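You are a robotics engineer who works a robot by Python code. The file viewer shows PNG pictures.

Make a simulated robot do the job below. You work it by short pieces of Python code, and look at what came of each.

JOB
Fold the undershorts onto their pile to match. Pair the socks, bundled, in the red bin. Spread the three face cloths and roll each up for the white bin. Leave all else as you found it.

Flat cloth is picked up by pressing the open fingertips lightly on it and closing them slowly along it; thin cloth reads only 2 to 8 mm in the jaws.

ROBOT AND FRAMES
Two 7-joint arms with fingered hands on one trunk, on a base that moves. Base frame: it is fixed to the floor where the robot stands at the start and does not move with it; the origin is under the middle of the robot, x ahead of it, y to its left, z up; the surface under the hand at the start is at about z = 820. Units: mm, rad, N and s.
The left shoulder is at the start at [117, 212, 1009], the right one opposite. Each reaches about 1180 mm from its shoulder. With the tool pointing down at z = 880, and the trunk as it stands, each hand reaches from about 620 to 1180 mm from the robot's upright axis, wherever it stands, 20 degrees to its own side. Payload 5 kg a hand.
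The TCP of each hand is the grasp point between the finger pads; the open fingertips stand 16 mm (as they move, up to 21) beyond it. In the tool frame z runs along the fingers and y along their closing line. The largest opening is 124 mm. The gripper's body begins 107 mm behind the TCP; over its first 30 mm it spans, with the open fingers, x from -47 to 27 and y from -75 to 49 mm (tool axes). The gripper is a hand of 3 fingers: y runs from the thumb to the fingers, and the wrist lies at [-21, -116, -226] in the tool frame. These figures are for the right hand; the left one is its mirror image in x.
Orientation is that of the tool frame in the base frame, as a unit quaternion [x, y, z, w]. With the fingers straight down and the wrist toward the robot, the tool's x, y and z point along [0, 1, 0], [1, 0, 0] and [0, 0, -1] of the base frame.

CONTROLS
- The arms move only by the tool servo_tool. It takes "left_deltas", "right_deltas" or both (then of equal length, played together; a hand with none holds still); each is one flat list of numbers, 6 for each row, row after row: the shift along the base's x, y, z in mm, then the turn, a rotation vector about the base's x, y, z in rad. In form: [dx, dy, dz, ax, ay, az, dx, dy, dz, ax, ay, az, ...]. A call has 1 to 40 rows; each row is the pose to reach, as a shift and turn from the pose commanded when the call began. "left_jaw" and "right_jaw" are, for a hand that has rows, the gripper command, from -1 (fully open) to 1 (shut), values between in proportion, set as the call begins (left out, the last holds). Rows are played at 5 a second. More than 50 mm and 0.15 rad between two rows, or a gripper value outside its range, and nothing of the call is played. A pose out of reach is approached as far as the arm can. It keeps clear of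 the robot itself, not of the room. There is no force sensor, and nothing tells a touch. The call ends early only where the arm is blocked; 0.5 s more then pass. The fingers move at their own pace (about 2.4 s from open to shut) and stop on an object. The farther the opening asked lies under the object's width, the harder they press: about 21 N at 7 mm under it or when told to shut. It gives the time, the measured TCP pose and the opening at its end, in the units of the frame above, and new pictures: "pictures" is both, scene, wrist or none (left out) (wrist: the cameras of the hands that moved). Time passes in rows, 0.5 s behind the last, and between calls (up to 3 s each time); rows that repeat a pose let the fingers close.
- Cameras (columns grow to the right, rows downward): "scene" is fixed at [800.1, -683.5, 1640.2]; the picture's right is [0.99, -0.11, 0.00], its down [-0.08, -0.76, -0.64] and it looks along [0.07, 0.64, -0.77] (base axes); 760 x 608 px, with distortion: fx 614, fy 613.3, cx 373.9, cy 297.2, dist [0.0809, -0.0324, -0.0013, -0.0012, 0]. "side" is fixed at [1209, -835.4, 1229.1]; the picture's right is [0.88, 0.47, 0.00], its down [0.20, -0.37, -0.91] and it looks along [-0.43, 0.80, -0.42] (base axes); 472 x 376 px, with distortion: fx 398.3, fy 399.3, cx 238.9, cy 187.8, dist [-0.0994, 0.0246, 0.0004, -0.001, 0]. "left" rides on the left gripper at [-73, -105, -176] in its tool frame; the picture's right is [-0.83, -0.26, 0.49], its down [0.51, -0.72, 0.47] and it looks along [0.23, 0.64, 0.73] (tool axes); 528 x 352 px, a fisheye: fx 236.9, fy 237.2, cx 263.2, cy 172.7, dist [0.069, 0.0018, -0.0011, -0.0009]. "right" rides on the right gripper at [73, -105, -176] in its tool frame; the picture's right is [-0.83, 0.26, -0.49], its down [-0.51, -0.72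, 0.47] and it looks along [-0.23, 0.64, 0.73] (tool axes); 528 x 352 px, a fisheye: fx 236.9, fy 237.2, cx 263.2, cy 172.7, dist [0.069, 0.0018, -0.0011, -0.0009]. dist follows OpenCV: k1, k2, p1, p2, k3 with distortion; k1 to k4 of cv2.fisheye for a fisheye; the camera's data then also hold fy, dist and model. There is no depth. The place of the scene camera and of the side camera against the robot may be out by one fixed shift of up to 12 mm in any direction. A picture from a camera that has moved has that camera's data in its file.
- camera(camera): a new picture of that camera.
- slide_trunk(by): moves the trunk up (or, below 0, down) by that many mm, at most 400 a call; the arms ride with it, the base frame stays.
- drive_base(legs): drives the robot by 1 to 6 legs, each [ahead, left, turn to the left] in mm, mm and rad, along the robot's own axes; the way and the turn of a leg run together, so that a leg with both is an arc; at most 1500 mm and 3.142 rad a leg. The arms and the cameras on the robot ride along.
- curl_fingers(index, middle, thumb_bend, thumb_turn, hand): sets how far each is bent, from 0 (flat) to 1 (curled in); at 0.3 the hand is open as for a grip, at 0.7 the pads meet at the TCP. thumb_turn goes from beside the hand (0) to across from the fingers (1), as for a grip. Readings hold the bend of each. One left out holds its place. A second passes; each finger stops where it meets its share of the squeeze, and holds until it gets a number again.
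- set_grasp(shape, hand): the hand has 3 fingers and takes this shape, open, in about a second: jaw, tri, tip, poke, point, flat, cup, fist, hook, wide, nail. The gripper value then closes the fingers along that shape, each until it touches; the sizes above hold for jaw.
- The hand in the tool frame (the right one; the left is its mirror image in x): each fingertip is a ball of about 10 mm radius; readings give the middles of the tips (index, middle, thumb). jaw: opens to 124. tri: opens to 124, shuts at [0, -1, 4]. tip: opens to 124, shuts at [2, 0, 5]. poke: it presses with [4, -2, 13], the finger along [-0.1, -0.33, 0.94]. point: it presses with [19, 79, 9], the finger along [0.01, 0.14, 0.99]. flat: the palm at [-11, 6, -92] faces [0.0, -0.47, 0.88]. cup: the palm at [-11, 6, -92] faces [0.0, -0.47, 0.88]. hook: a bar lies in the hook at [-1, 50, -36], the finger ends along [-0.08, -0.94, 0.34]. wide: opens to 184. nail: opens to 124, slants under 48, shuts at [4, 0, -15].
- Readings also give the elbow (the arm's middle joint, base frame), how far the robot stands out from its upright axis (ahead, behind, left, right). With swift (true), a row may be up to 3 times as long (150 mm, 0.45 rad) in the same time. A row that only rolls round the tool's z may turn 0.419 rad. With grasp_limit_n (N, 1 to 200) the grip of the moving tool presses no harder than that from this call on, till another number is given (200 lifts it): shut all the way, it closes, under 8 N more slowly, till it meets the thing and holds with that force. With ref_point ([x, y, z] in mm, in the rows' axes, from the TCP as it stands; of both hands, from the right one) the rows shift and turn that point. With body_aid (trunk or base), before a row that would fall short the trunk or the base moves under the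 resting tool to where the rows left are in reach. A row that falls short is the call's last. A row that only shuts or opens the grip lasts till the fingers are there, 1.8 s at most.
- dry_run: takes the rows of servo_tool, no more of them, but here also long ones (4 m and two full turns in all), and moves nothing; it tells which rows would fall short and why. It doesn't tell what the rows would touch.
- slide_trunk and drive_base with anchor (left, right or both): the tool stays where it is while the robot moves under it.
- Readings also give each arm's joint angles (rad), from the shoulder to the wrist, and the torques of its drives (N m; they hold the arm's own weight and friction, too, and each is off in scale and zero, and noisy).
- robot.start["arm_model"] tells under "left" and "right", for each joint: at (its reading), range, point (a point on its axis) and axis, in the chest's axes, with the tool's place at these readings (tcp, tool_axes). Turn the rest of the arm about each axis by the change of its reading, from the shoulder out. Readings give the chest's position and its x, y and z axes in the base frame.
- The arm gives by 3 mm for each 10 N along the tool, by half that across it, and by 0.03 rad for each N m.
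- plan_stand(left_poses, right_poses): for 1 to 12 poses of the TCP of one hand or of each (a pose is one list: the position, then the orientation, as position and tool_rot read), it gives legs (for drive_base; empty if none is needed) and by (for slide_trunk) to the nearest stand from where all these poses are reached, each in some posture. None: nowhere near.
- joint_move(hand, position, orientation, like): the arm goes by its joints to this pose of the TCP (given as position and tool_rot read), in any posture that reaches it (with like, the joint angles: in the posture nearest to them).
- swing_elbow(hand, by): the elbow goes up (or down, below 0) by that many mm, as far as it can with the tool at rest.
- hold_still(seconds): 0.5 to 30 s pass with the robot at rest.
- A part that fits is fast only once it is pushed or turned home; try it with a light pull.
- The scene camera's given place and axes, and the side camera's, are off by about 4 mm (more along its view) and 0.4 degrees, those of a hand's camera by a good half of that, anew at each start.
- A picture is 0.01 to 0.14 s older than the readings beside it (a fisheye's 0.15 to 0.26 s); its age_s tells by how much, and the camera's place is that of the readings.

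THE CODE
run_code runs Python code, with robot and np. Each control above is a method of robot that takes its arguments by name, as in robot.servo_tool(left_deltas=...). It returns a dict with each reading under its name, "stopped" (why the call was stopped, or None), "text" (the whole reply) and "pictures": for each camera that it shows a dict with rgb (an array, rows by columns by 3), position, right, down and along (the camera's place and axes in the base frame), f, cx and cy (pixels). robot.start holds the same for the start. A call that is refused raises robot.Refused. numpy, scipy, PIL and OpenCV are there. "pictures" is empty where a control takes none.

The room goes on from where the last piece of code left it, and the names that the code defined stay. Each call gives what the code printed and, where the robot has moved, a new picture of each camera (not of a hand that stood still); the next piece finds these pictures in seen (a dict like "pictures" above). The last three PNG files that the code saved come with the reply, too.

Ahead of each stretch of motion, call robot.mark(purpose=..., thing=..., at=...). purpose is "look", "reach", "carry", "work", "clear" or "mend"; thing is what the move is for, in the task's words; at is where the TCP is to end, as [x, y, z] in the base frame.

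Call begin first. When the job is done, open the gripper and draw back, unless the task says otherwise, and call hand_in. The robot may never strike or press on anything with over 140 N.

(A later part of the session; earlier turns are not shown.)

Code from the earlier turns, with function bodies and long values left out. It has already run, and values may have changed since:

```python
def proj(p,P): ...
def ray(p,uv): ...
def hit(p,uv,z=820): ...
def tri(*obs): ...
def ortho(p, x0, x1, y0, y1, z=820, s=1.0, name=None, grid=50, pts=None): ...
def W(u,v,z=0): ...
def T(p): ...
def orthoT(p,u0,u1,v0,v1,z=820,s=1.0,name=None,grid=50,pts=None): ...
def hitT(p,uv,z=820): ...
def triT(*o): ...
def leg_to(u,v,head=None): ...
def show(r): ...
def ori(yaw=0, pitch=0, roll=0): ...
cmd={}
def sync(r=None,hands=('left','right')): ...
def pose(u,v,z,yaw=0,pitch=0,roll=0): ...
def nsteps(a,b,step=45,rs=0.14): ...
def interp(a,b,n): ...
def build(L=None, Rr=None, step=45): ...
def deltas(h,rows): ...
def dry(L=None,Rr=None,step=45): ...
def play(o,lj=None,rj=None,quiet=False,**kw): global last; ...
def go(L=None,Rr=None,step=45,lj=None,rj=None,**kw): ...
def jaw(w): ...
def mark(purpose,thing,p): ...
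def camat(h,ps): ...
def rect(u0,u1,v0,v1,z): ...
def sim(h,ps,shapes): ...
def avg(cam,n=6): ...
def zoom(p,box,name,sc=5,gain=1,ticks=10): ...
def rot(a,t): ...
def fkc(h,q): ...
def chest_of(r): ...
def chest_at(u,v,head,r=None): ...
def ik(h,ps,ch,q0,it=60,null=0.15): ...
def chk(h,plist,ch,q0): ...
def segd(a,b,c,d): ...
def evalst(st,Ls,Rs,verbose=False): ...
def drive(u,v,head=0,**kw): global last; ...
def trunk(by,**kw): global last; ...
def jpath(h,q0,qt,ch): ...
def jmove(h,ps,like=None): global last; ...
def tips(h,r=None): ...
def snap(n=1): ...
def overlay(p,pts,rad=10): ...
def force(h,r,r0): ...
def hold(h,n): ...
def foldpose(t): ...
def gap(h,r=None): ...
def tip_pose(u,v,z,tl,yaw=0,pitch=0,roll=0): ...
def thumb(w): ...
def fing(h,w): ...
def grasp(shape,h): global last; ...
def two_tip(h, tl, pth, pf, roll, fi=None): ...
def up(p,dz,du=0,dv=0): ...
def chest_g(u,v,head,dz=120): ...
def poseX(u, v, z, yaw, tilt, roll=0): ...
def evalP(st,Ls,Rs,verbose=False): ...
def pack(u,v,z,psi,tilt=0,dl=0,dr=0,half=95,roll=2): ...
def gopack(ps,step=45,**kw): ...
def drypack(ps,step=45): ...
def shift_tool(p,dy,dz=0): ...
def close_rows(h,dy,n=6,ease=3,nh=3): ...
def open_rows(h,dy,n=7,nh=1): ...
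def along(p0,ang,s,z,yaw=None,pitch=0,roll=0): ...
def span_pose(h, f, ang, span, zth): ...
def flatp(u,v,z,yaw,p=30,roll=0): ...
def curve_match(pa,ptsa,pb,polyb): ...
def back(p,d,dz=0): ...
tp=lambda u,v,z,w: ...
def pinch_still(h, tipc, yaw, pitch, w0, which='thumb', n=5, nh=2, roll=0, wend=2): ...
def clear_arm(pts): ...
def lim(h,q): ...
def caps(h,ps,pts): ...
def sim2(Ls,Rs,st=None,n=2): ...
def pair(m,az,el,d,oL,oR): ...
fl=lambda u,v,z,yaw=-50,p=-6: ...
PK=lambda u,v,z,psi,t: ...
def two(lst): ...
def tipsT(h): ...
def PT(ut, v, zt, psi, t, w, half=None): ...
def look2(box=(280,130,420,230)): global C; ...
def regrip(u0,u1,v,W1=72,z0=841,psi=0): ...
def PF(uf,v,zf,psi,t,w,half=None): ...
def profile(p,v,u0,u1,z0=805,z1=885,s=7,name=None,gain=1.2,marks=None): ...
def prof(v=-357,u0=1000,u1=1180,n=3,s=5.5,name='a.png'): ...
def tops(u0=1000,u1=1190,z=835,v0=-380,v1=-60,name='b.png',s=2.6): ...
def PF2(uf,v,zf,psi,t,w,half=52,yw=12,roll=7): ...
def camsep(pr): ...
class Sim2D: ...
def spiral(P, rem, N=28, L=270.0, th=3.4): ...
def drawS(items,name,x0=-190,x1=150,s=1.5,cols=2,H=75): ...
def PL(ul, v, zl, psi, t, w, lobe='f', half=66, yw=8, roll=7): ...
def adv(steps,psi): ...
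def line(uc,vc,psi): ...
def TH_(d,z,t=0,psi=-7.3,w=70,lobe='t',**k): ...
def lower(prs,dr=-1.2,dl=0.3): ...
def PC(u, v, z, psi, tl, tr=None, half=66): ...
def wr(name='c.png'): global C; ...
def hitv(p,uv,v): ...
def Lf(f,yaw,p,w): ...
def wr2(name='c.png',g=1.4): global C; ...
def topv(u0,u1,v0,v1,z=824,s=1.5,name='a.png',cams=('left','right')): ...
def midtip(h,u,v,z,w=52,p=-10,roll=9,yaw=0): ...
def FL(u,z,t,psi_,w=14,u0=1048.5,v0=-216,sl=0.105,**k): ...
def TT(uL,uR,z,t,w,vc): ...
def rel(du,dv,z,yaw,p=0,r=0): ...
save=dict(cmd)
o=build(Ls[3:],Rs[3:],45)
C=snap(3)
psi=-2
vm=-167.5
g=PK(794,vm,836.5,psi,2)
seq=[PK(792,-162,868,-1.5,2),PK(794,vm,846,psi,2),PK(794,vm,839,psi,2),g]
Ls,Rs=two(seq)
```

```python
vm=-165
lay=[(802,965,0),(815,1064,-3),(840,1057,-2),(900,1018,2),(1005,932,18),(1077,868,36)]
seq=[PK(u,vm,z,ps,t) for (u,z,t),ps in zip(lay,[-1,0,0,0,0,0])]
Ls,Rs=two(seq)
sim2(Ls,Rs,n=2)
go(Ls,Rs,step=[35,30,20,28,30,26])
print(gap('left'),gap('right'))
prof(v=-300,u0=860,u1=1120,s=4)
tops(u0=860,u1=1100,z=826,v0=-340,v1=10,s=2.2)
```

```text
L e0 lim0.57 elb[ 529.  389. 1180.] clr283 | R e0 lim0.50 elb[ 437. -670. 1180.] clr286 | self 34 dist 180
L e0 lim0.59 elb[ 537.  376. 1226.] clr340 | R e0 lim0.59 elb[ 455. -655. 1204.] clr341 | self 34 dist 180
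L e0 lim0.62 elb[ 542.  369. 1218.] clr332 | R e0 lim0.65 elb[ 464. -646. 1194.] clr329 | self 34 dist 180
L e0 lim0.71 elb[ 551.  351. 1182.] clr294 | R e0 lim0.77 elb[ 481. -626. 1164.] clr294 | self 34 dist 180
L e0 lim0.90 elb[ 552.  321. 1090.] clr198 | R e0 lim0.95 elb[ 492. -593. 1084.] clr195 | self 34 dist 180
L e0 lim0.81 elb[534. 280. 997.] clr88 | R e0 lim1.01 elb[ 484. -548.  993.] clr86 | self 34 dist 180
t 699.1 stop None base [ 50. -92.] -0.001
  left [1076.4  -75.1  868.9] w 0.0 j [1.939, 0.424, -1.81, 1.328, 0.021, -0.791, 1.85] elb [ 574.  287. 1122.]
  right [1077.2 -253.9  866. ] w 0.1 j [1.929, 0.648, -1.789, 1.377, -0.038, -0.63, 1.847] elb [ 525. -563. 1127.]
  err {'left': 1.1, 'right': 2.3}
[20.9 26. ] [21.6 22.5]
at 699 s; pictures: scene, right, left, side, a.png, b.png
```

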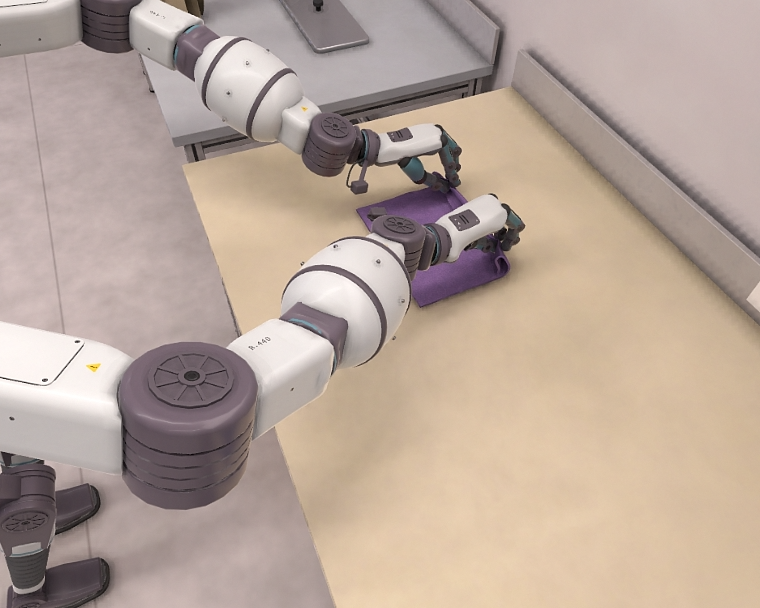

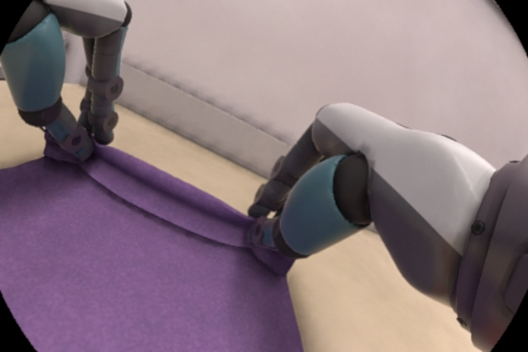

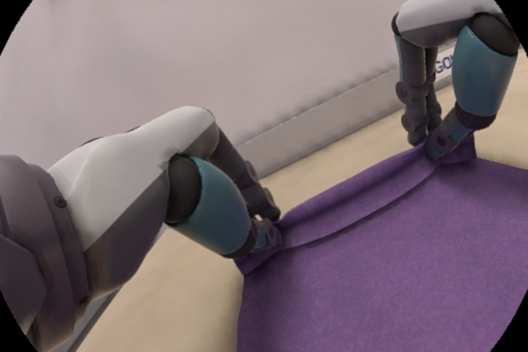

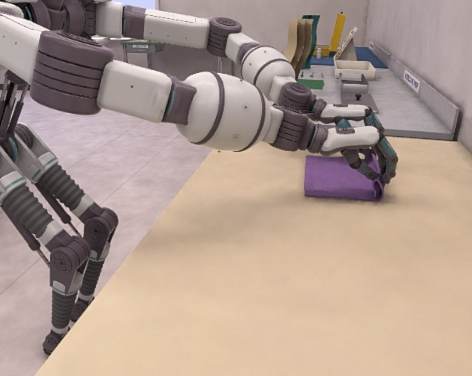

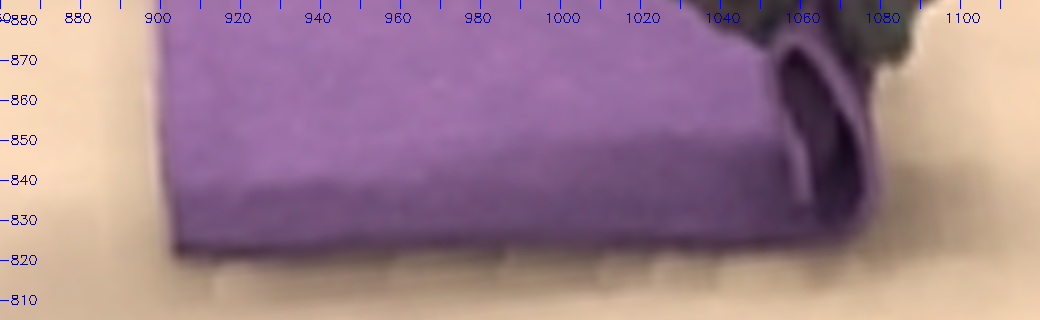

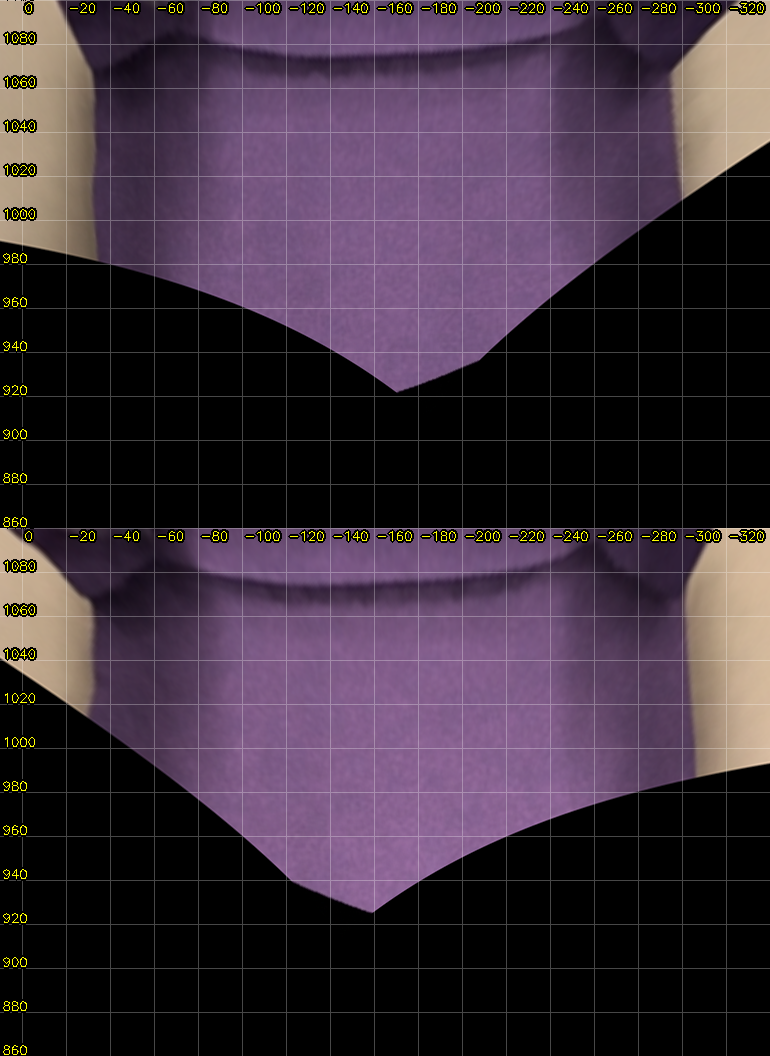

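```python
tuck=[(1066,866,39),(1058,857,44),(1046,850,47),(1033,849.5,47)]
Ls,Rs=two([PK(u,vm,z,0,t) for u,z,t in tuck])
play({'left':Ls,'right':Rs})
print(gap('left'),gap('right'),tipsT('left'),tipsT('right'))
prof(v=-298,u0=860,u1=1120,s=4)
wr2()
```

```text
t 700.6 stop None base [ 50. -92.] -0.001
  left [1032.3  -75.3  850.7] w 0.0 j [1.831, 0.478, -1.792, 1.459, -0.342, -0.953, 2.026] elb [ 556.  310. 1078.]
  right [1033.5 -254.6  848.2] w 0.1 j [1.754, 0.721, -1.676, 1.51, -0.461, -0.764, 2.04] elb [ 489. -589. 1069.]
  err {'left': 1.4, 'right': 1.5}
[21.5 26. ] [21.6 22.5] [[1039.  -85.  852.]
 [1042.  -60.  851.]
 [1027.  -76.  837.]] [[1043. -244.  850.]
 [1043. -269.  848.]
 [1029. -255.  837.]]
at 701 s; pictures: scene, right, left, side, a.png, c.png
```

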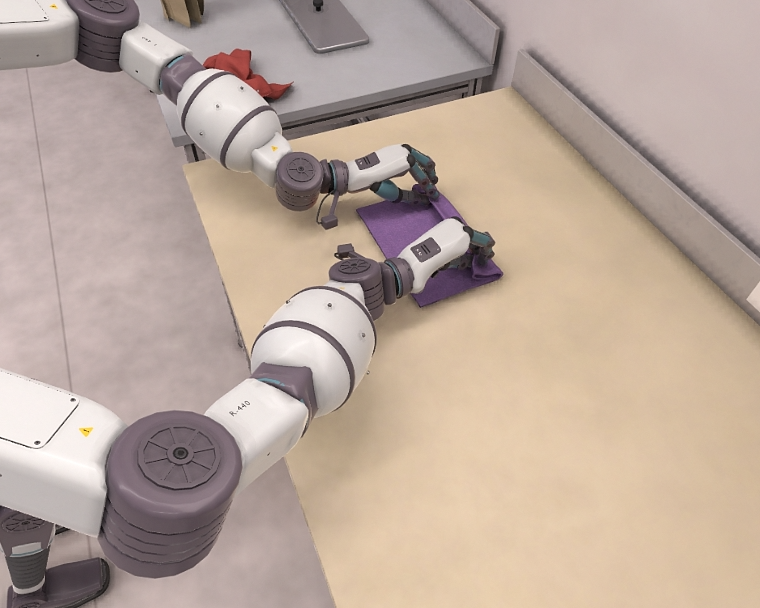

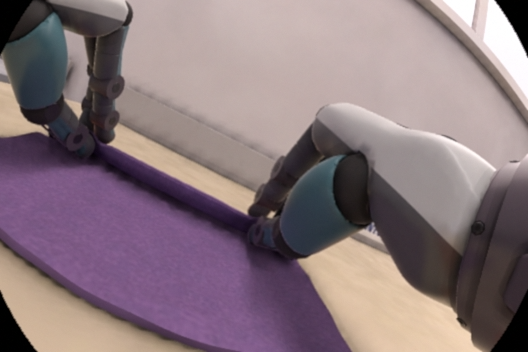

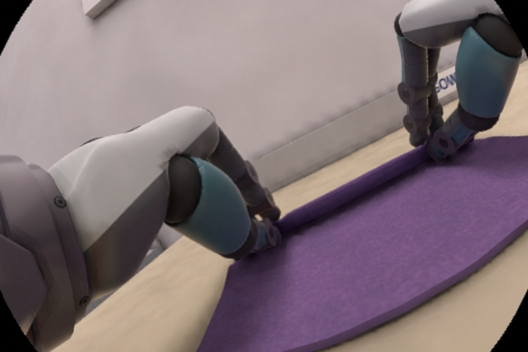

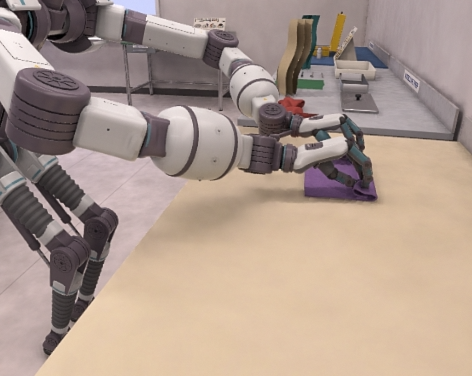

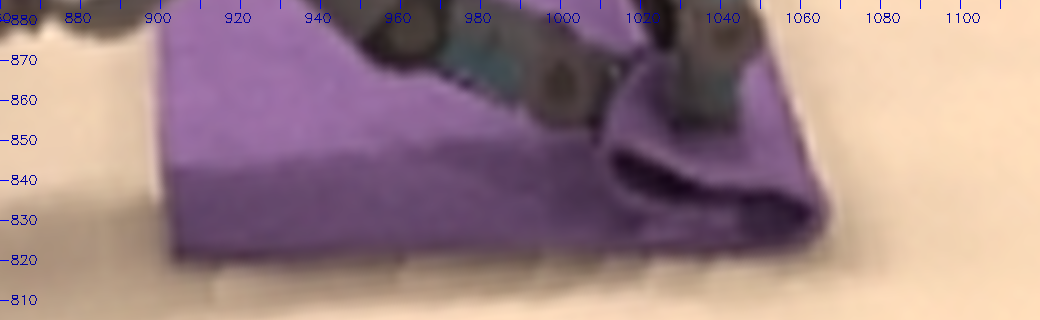

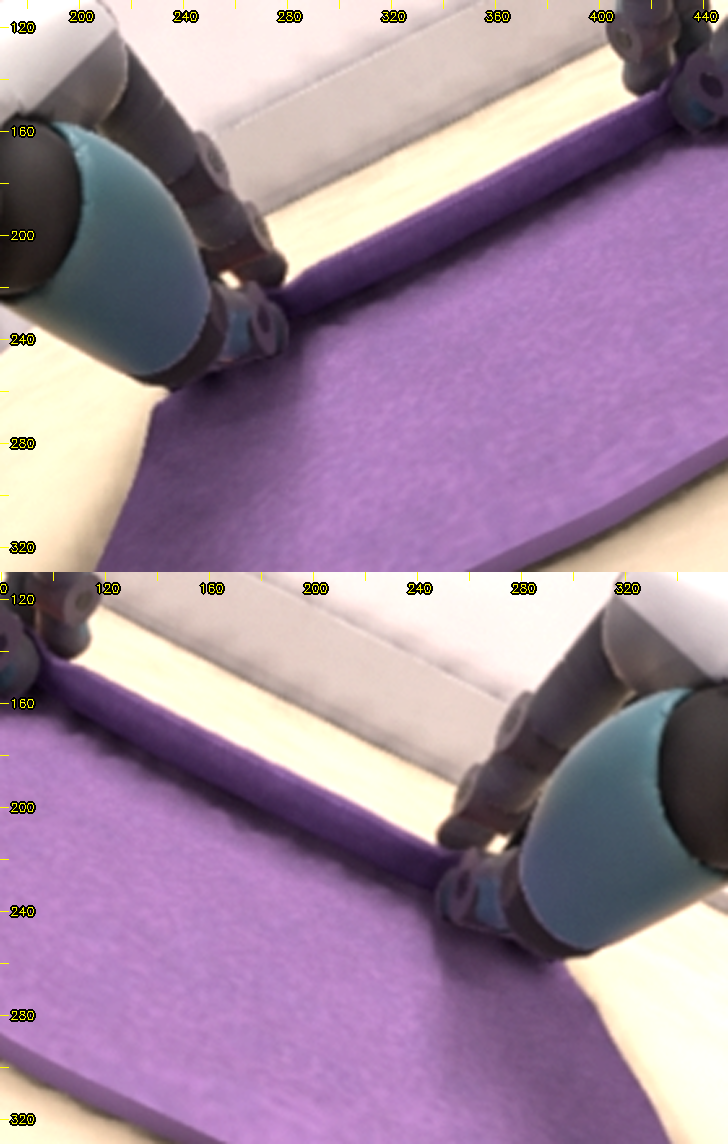

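```python
rel_=[(1028,839.5,46,15),(1027,840.5,43,26),(1024,841.5,39,32),(1016,842.5,34,32),(1005,843.5,28,32),(996,849,21,32),(993,864,13,32)]
seq=[PT(u,vm,z,0,t,w) for u,z,t,w in rel_]
Ls,Rs=two(seq)
play({'left':Ls,'right':Rs},jaw(32),jaw(32))
print(tipsT('left'),tipsT('right'))
prof(v=-298,u0=860,u1=1120,s=4)
tops(u0=880,u1=1110,z=838,v0=-340,v1=10,s=2.2)
```

```text
t 702.6 stop None base [ 50. -92.] -0.001
  left [1017.   -74.4  873.3] w 31.0 j [2.098, 0.44, -1.881, 1.395, 0.735, -0.806, 1.468] elb [ 575.  296. 1189.]
  right [1019.1 -255.9  873.2] w 33.6 j [2.19, 0.641, -2.03, 1.443, 0.801, -0.616, 1.398] elb [ 532. -560. 1225.]
  err {'left': 2.0, 'right': 1.0}
[[1043.  -82.  876.]
 [1044.  -60.  873.]
 [ 992.  -76.  863.]] [[1045. -247.  876.]
 [1046. -270.  873.]
 [ 994. -255.  863.]]
at 703 s; pictures: scene, right, left, side, a.png, b.png
```

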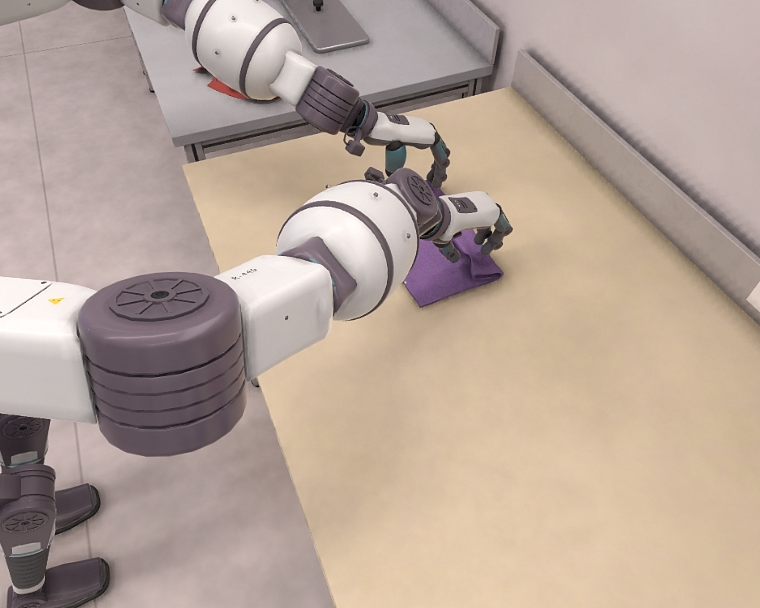

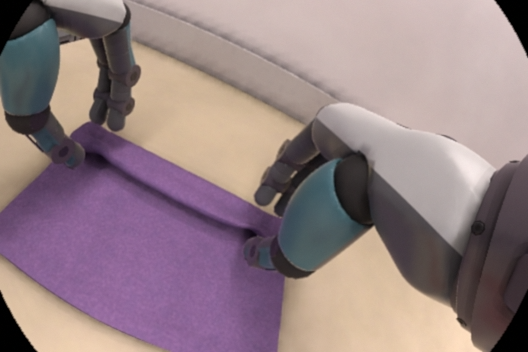

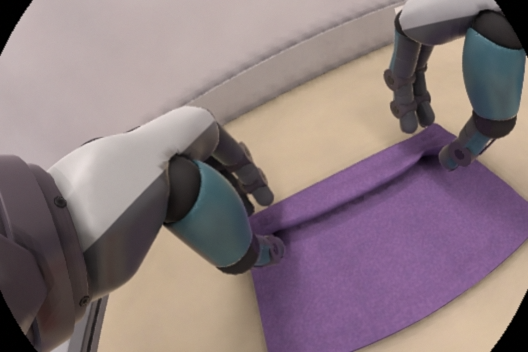

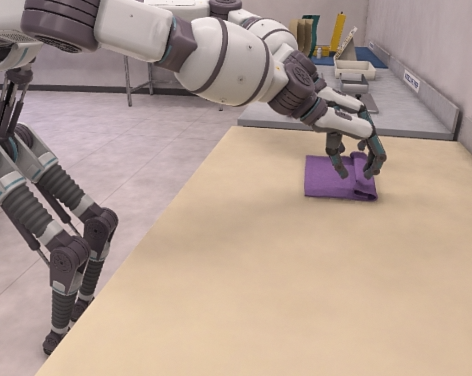

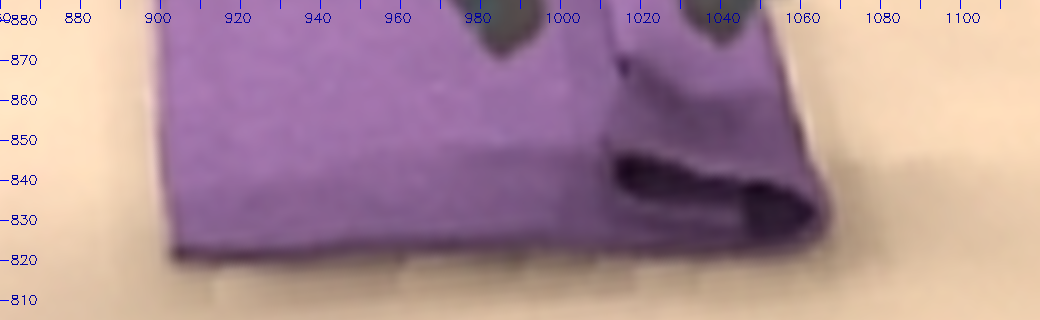

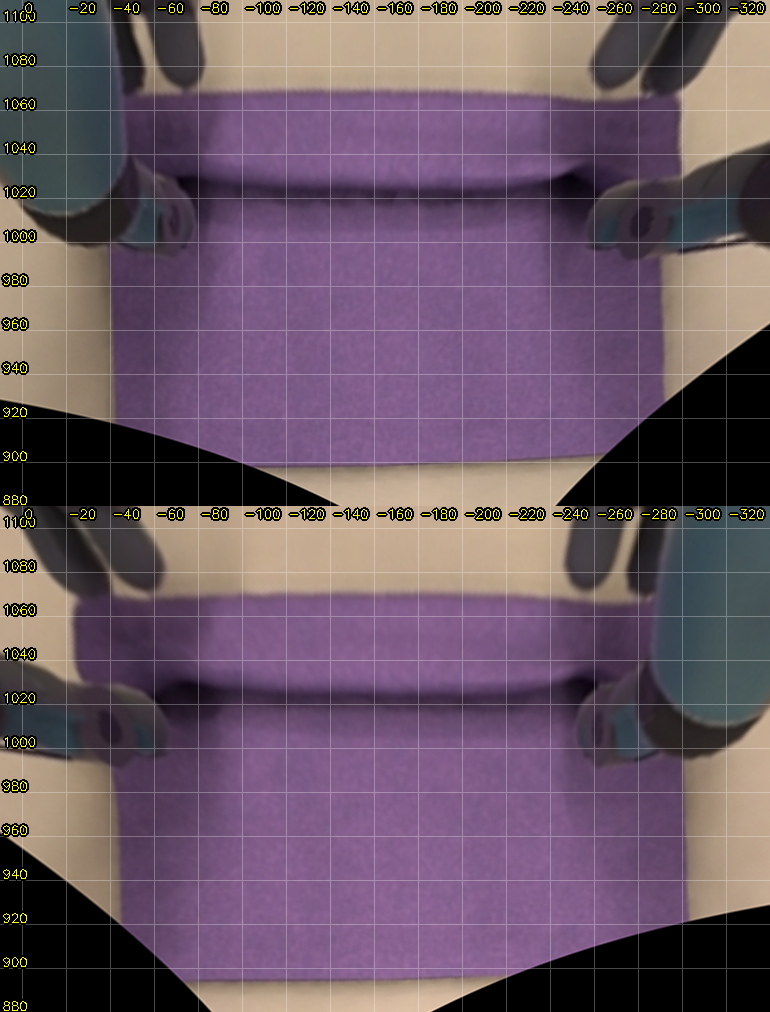

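```python
psi=0.5; ln=line(1069,vm,psi)
seq=[PL(1014,vm,876,psi,9,22,lobe='t',half=84,yw=2),PL(1046,vm,875,psi,7,14,lobe='t',half=75,yw=5),PL(1074,vm,862,psi,6,14,lobe='t',half=68,yw=7.5)]
seq+=[TH_(d,z,t,psi=psi,w=14) for d,z,t in [(16,843,6),(12,834.5,6),(5,835,5),(-3,840,4),(-14,847,2),(-28,852,-1)]]
Ls,Rs=two(seq)
mark('work','purple face cloth',Rs[-1])
play({'left':Ls,'right':Rs},jaw(14),jaw(14))
print(tipsT('left'),tipsT('right'))
prof(v=-298,u0=860,u1=1120,s=4)
tops(u0=870,u1=1100,z=838,v0=-340,v1=10,s=2.2)
```

```text
t 705.0 stop None base [ 50. -92.] -0.001
  left [1056.9  -99.   855.2] w 13.7 j [2.066, 0.265, -1.84, 0.979, 1.354, -0.759, 0.799] elb [ 601.  215. 1183.]
  right [1060.3 -230.   856.1] w 14.4 j [2.14, 0.45, -1.99, 1.03, 1.606, -0.644, 0.559] elb [ 577. -477. 1210.]
  err {'left': 2.0, 'right': 1.2}
[[1071. -110.  851.]
 [1076.  -86.  848.]
 [1039.  -98.  851.]] [[1075. -218.  851.]
 [1079. -242.  849.]
 [1043. -232.  854.]]
at 705 s; pictures: scene, right, left, side, a.png, b.png
```

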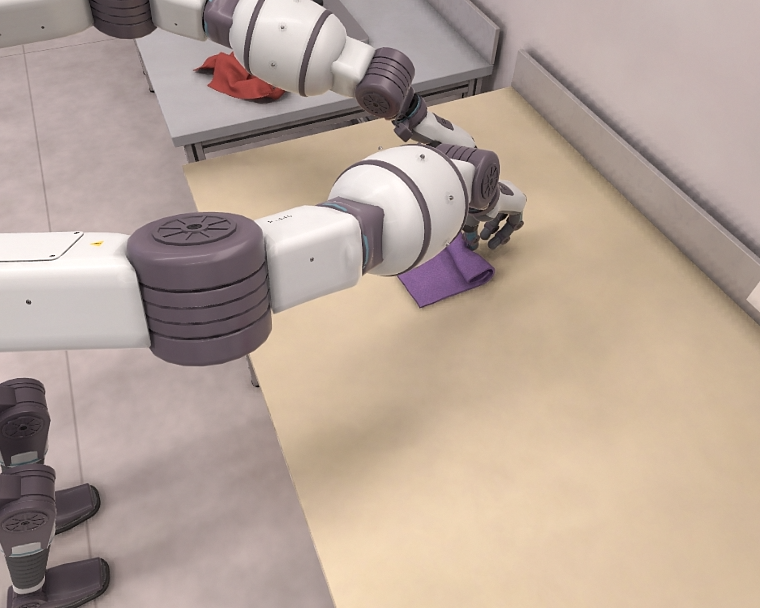

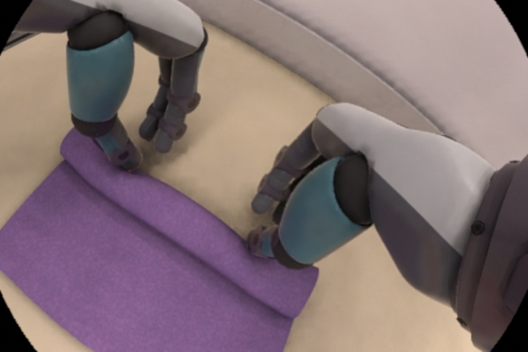

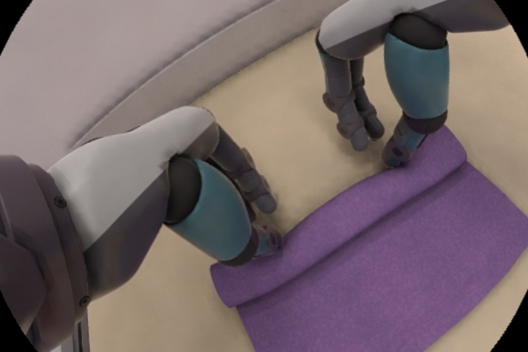

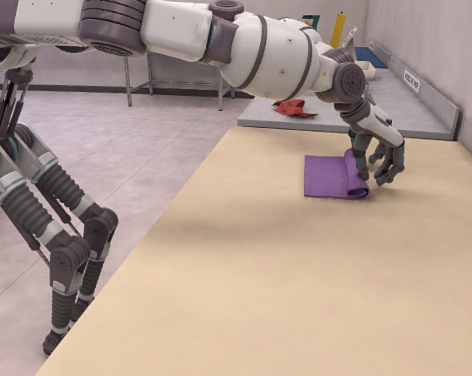

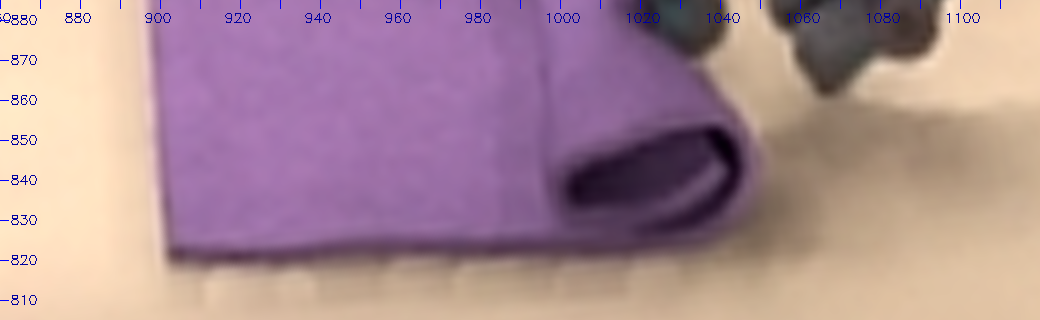

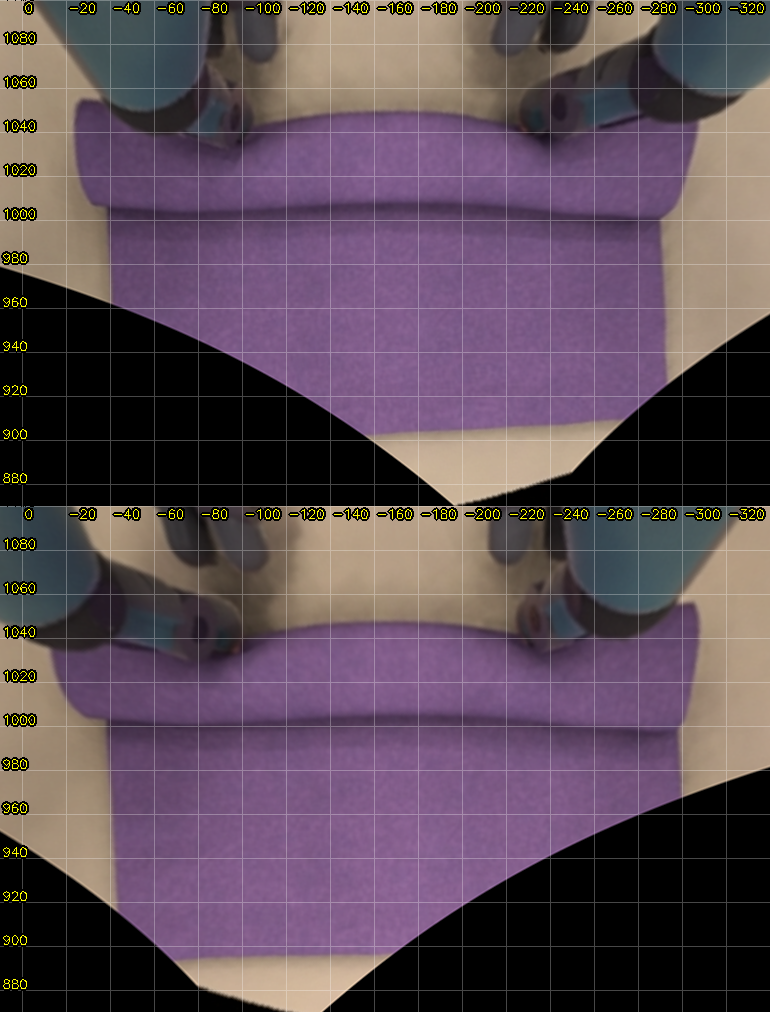

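```python
seq=[TH_(d,z,t,psi=psi,w=14) for d,z,t in [(-42,855.5,-5),(-56,858,-9),(-69,859,-13),(-81,859.5,-17)]]
Ls,Rs=two(seq)
mark('work','purple face cloth',Rs[-1])
play({'left':Ls,'right':Rs})
print(tipsT('left'),tipsT('right'))
prof(v=-298,u0=840,u1=1100,s=4)
tops(u0=860,u1=1080,z=842,v0=-340,v1=10,s=2.2)
```

```text
t 707.1 stop None base [ 50. -92.] -0.001
  left [1005.9  -98.   857.9] w 13.6 j [2.054, 0.246, -1.758, 0.918, 1.585, -1.018, 0.637] elb [ 603.  206. 1176.]
  right [1008.5 -231.1  858.9] w 14.5 j [2.14, 0.438, -1.941, 0.983, 1.812, -0.925, 0.429] elb [ 579. -474. 1208.]
  err {'left': 1.6, 'right': 1.6}
[[1019. -109.  850.]
 [1022.  -85.  846.]
 [ 987.  -97.  859.]] [[1021. -220.  850.]
 [1024. -243.  847.]
 [ 990. -234.  862.]]
at 707 s; pictures: scene, right, left, side, a.png, b.png
```

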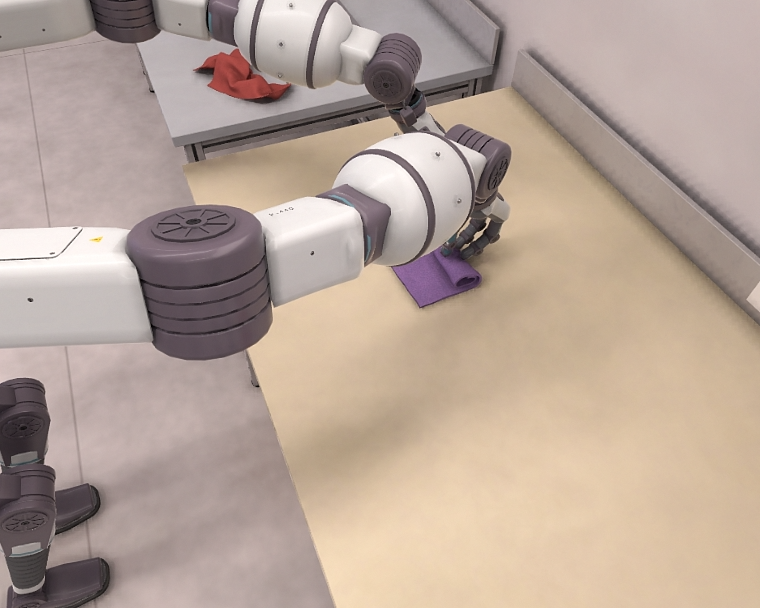

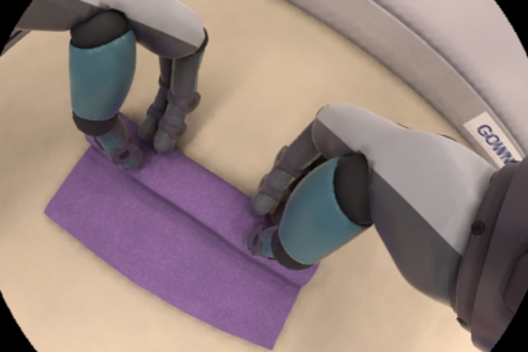

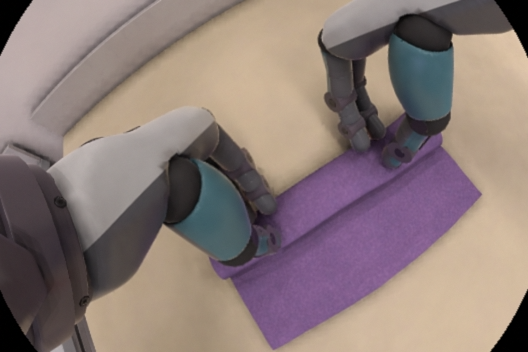

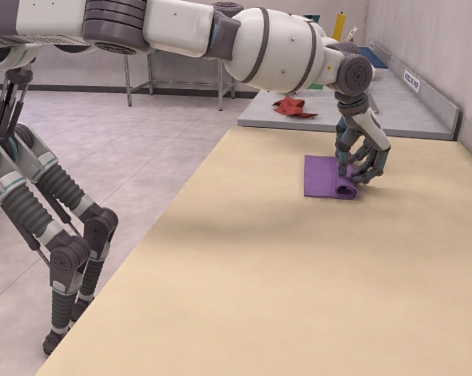

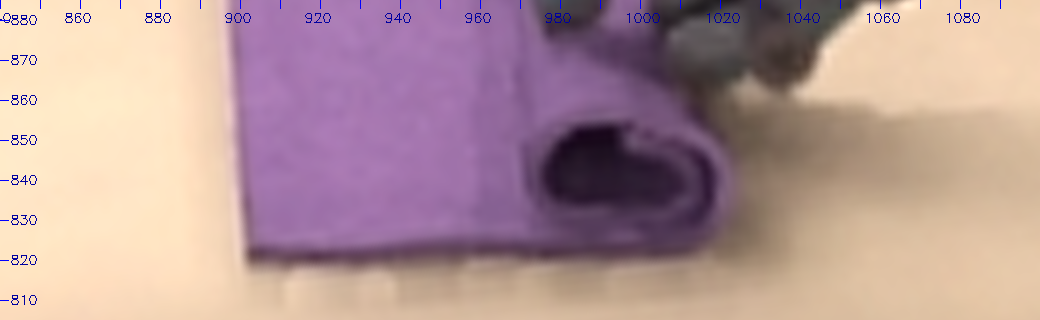

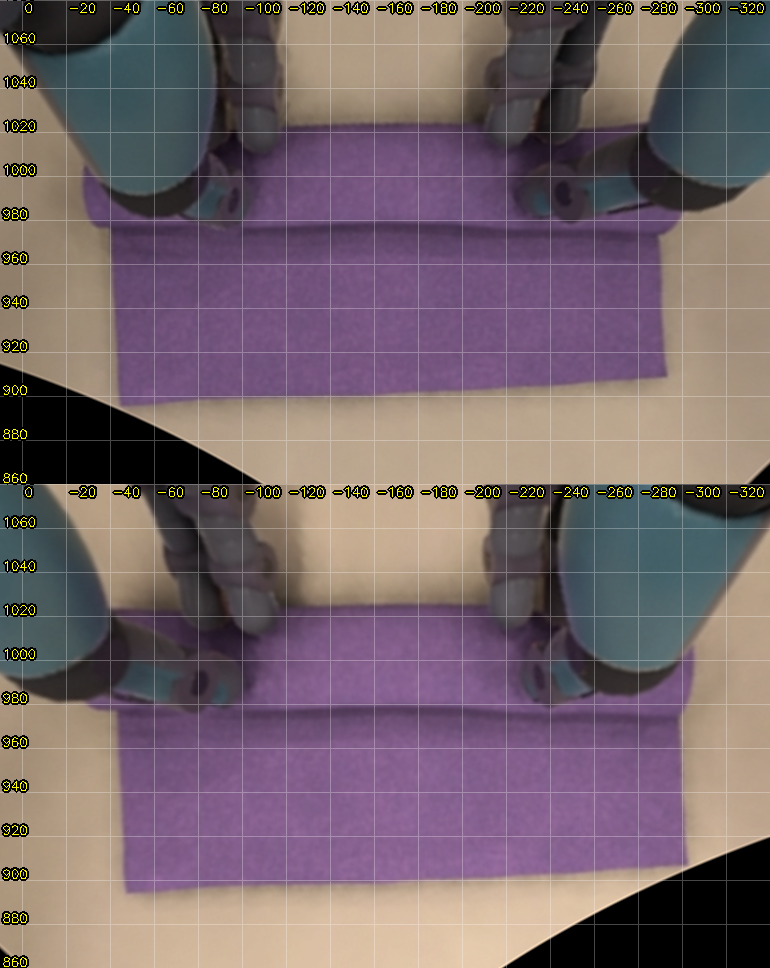

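```python
def FP(u,z,t,ps,w=14): return PL(u,vm-0.035*(1020-u),z,ps,t,w,lobe='f')
print([(T(p[0]+p[1].apply([0,17.5,5]))).round(1) for p in (cmd['left'],cmd['right'])])
seq=[FP(1013,854,-17,0.9),FP(1001,859,-17,1.3),FP(987,861.5,-17,1.7),FP(973,862.5,-17,2.1)]
Ls,Rs=two(seq)
mark('work','purple face cloth',Rs[-1])
play({'left':Ls,'right':Rs})
print(tipsT('left'),tipsT('right'))
prof(v=-298,u0=840,u1=1100,s=4)
tops(u0=860,u1=1060,z=842,v0=-340,v1=10,s=2.2)
```

```text
[array([1021.2, -102.5,  848.1]), array([1022.3, -228.4,  848.1])]
t 708.4 stop None base [ 50. -92.] -0.001
  left [ 955.2 -100.   870.7] w 13.6 j [2.112, 0.351, -1.806, 1.183, 1.525, -1.011, 0.846] elb [ 590.  255. 1204.]
  right [ 961.1 -232.   871.7] w 14.5 j [2.206, 0.538, -1.983, 1.21, 1.763, -0.897, 0.525] elb [ 558. -519. 1236.]
  err {'left': 2.0, 'right': 1.5}
[[ 968. -111.  862.]
 [ 971.  -87.  859.]
 [ 937.  -99.  872.]] [[ 973. -220.  863.]
 [ 977. -243.  859.]
 [ 943. -235.  875.]]
at 708 s; pictures: scene, right, left, side, a.png, b.png
```

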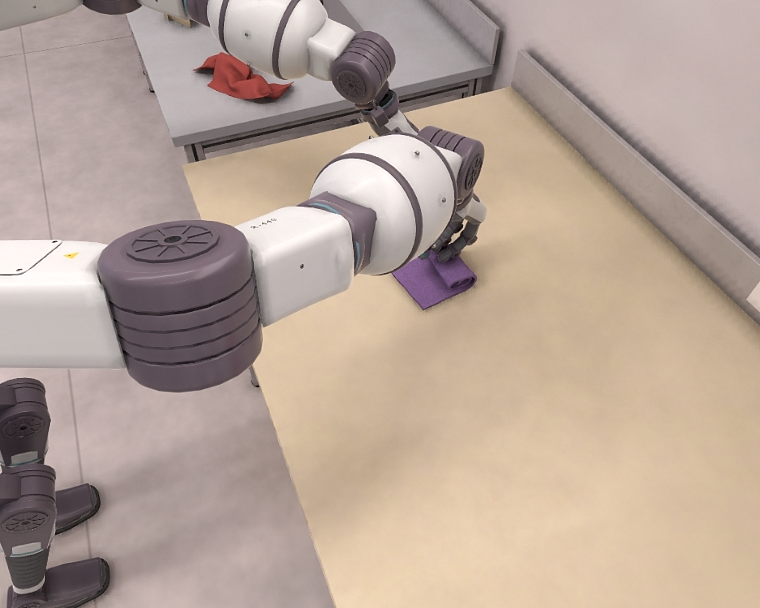

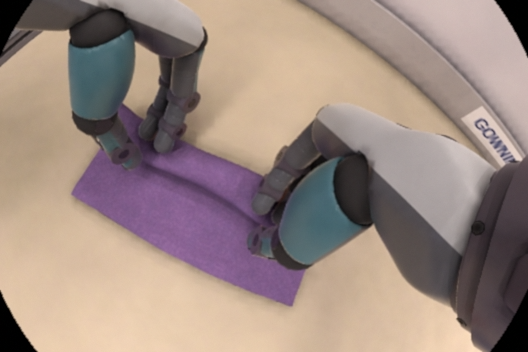

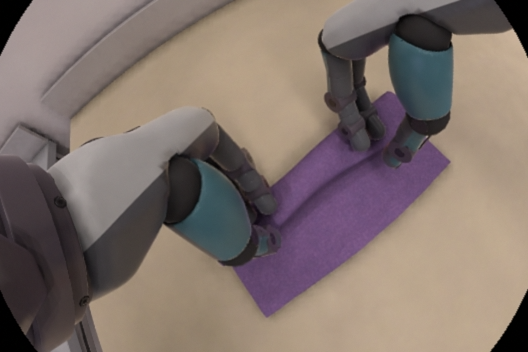

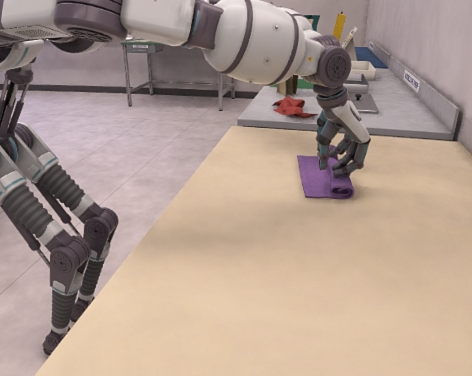

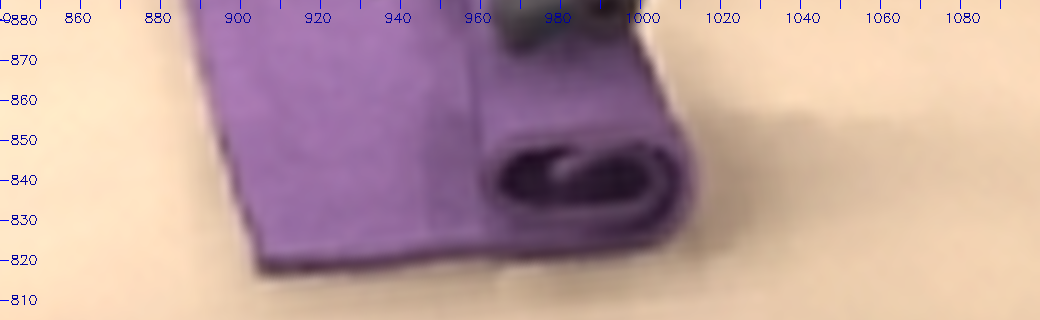

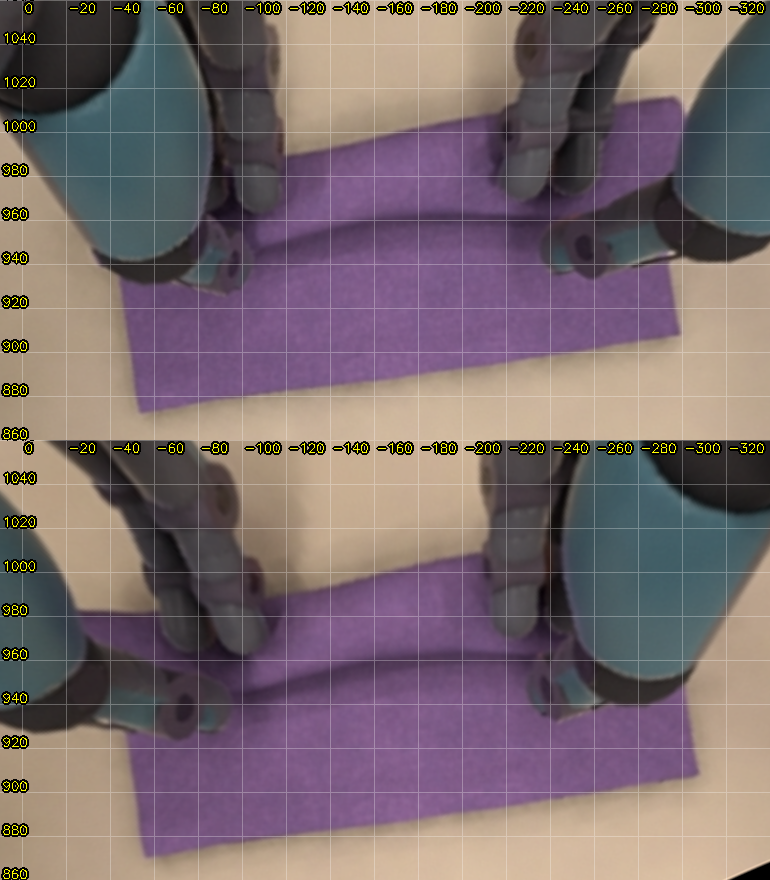

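```python
psi=9; ln=line(995,-166,psi)
def TH2(d,z,t,ps): return TH_(d,z,t,psi=ps,w=14)
ho=[TH2(-52,884,-15,4),TH2(-22,882,-10,6),TH2(7,872,-5,8),TH2(18,855,-2,9),TH2(15,841,0,9),TH2(9,838,0,9)]
Lh,Rh=two(ho); n=len(ho)
for h,Hh in (('left',Lh),('right',Rh)): print(h,[T(p[0]+p[1].apply(thumb(14))).round(0) for p in Hh])
Ls=[cmd['left']]*n+Lh; Rs=Rh+[Rh[-1]]*n
sim2(Ls,Rs,n=1)
```

```text
left [array([ 939., -106.,  884.]), array([ 966., -102.,  882.]), array([992., -97., 872.]), array([1002.,  -96.,  855.]), array([999., -96., 841.]), array([993., -97., 838.])]
right [array([ 948., -242.,  884.]), array([ 980., -237.,  882.]), array([1011., -232.,  872.]), array([1023., -230.,  855.]), array([1020., -231.,  841.]), array([1015., -232.,  838.])]
L e0 lim0.77 elb[ 589.  259. 1160.] clr235 | R e0 lim0.91 elb[ 550. -536. 1178.] clr246 | self 25 dist 138
L e0 lim0.77 elb[ 587.  259. 1138.] clr227 | R e0 lim0.96 elb[ 554. -523. 1144.] clr232 | self 24 dist 139
L e0 lim0.76 elb[ 585.  258. 1126.] clr221 | R e0 lim0.92 elb[ 558. -507. 1118.] clr211 | self 29 dist 147
L e0 lim0.76 elb[ 584.  257. 1119.] clr217 | R e0 lim0.90 elb[ 555. -500. 1095.] clr189 | self 37 dist 152
L e0 lim0.76 elb[ 584.  256. 1115.] clr215 | R e0 lim0.92 elb[ 547. -507. 1077.] clr172 | self 44 dist 152
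L e0 lim0.76 elb[ 583.  256. 1112.] clr214 | R e0 lim0.92 elb[ 542. -511. 1068.] clr166 | self 46 dist 150
L e0 lim0.76 elb[ 584.  257. 1115.] clr220 | R e0 lim0.92 elb[ 541. -509. 1063.] clr163 | self 46 dist 147
L e0 lim0.75 elb[ 584.  254. 1111.] clr215 | R e0 lim0.91 elb[ 541. -508. 1059.] clr161 | self 41 dist 140
L e0 lim0.74 elb[ 583.  248. 1101.] clr202 | R e0 lim0.91 elb[ 540. -507. 1055.] clr159 | self 32 dist 136
L e0 lim0.74 elb[ 580.  246. 1086.] clr184 | R e0 lim0.91 elb[ 540. -506. 1053.] clr158 | self 21 dist 133
L e0 lim0.75 elb[ 575.  251. 1071.] clr169 | R e0 lim0.91 elb[ 539. -505. 1050.] clr157 | self 17 dist 132
L e0 lim0.75 elb[ 572.  253. 1064.] clr164 | R e0 lim0.90 elb[ 539. -504. 1049.] clr156 | self 16 dist 132
at 708 s; pictures: none, as the robot has not moved
```

```python
hoR=[TH2(-50,883,-15,4),TH2(-18,881,-10,6),TH2(12,872,-5,8),TH2(25,854,-2,9),TH2(21,840,0,9),TH2(10,838,0,9)]
hoL=[TH2(-48,884,-15,4),TH2(-18,882,-10,6),TH2(10,873,-5,8),TH2(22,855,-2,9),TH2(19,841,0,9),TH2(10,838,0,9)]
Rh=two(hoR)[1]; Lh=two(hoL)[0]
Ls=[cmd['left']]*n+Lh; Rs=Rh+[Rh[-1]]*n
mark('work','purple face cloth',Rh[-1])
play({'left':Ls,'right':Rs})
print(tipsT('left'),tipsT('right'))
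prof(v=-300,u0=840,u1=1100,s=4)
tops(u0=860,u1=1060,z=842,v0=-340,v1=10,s=2.2)
```

```text
t 712.0 stop None base [ 50. -92.] -0.001
  left [1011.9  -96.   841.9] w 13.8 j [2.112, 0.332, -1.925, 1.216, 1.136, -0.813, 1.223] elb [ 591.  246. 1198.]
  right [1035.1 -225.2  841.6] w 14.6 j [2.119, 0.506, -1.962, 1.115, 1.634, -0.599, 0.401] elb [ 564. -505. 1197.]
  err {'left': 0.9, 'right': 2.3}
[[1028. -105.  838.]
 [1029.  -80.  835.]
 [ 994.  -97.  838.]] [[1048. -212.  837.]
 [1055. -234.  835.]
 [1017. -231.  839.]]
at 712 s; pictures: scene, right, left, side, a.png, b.png
```

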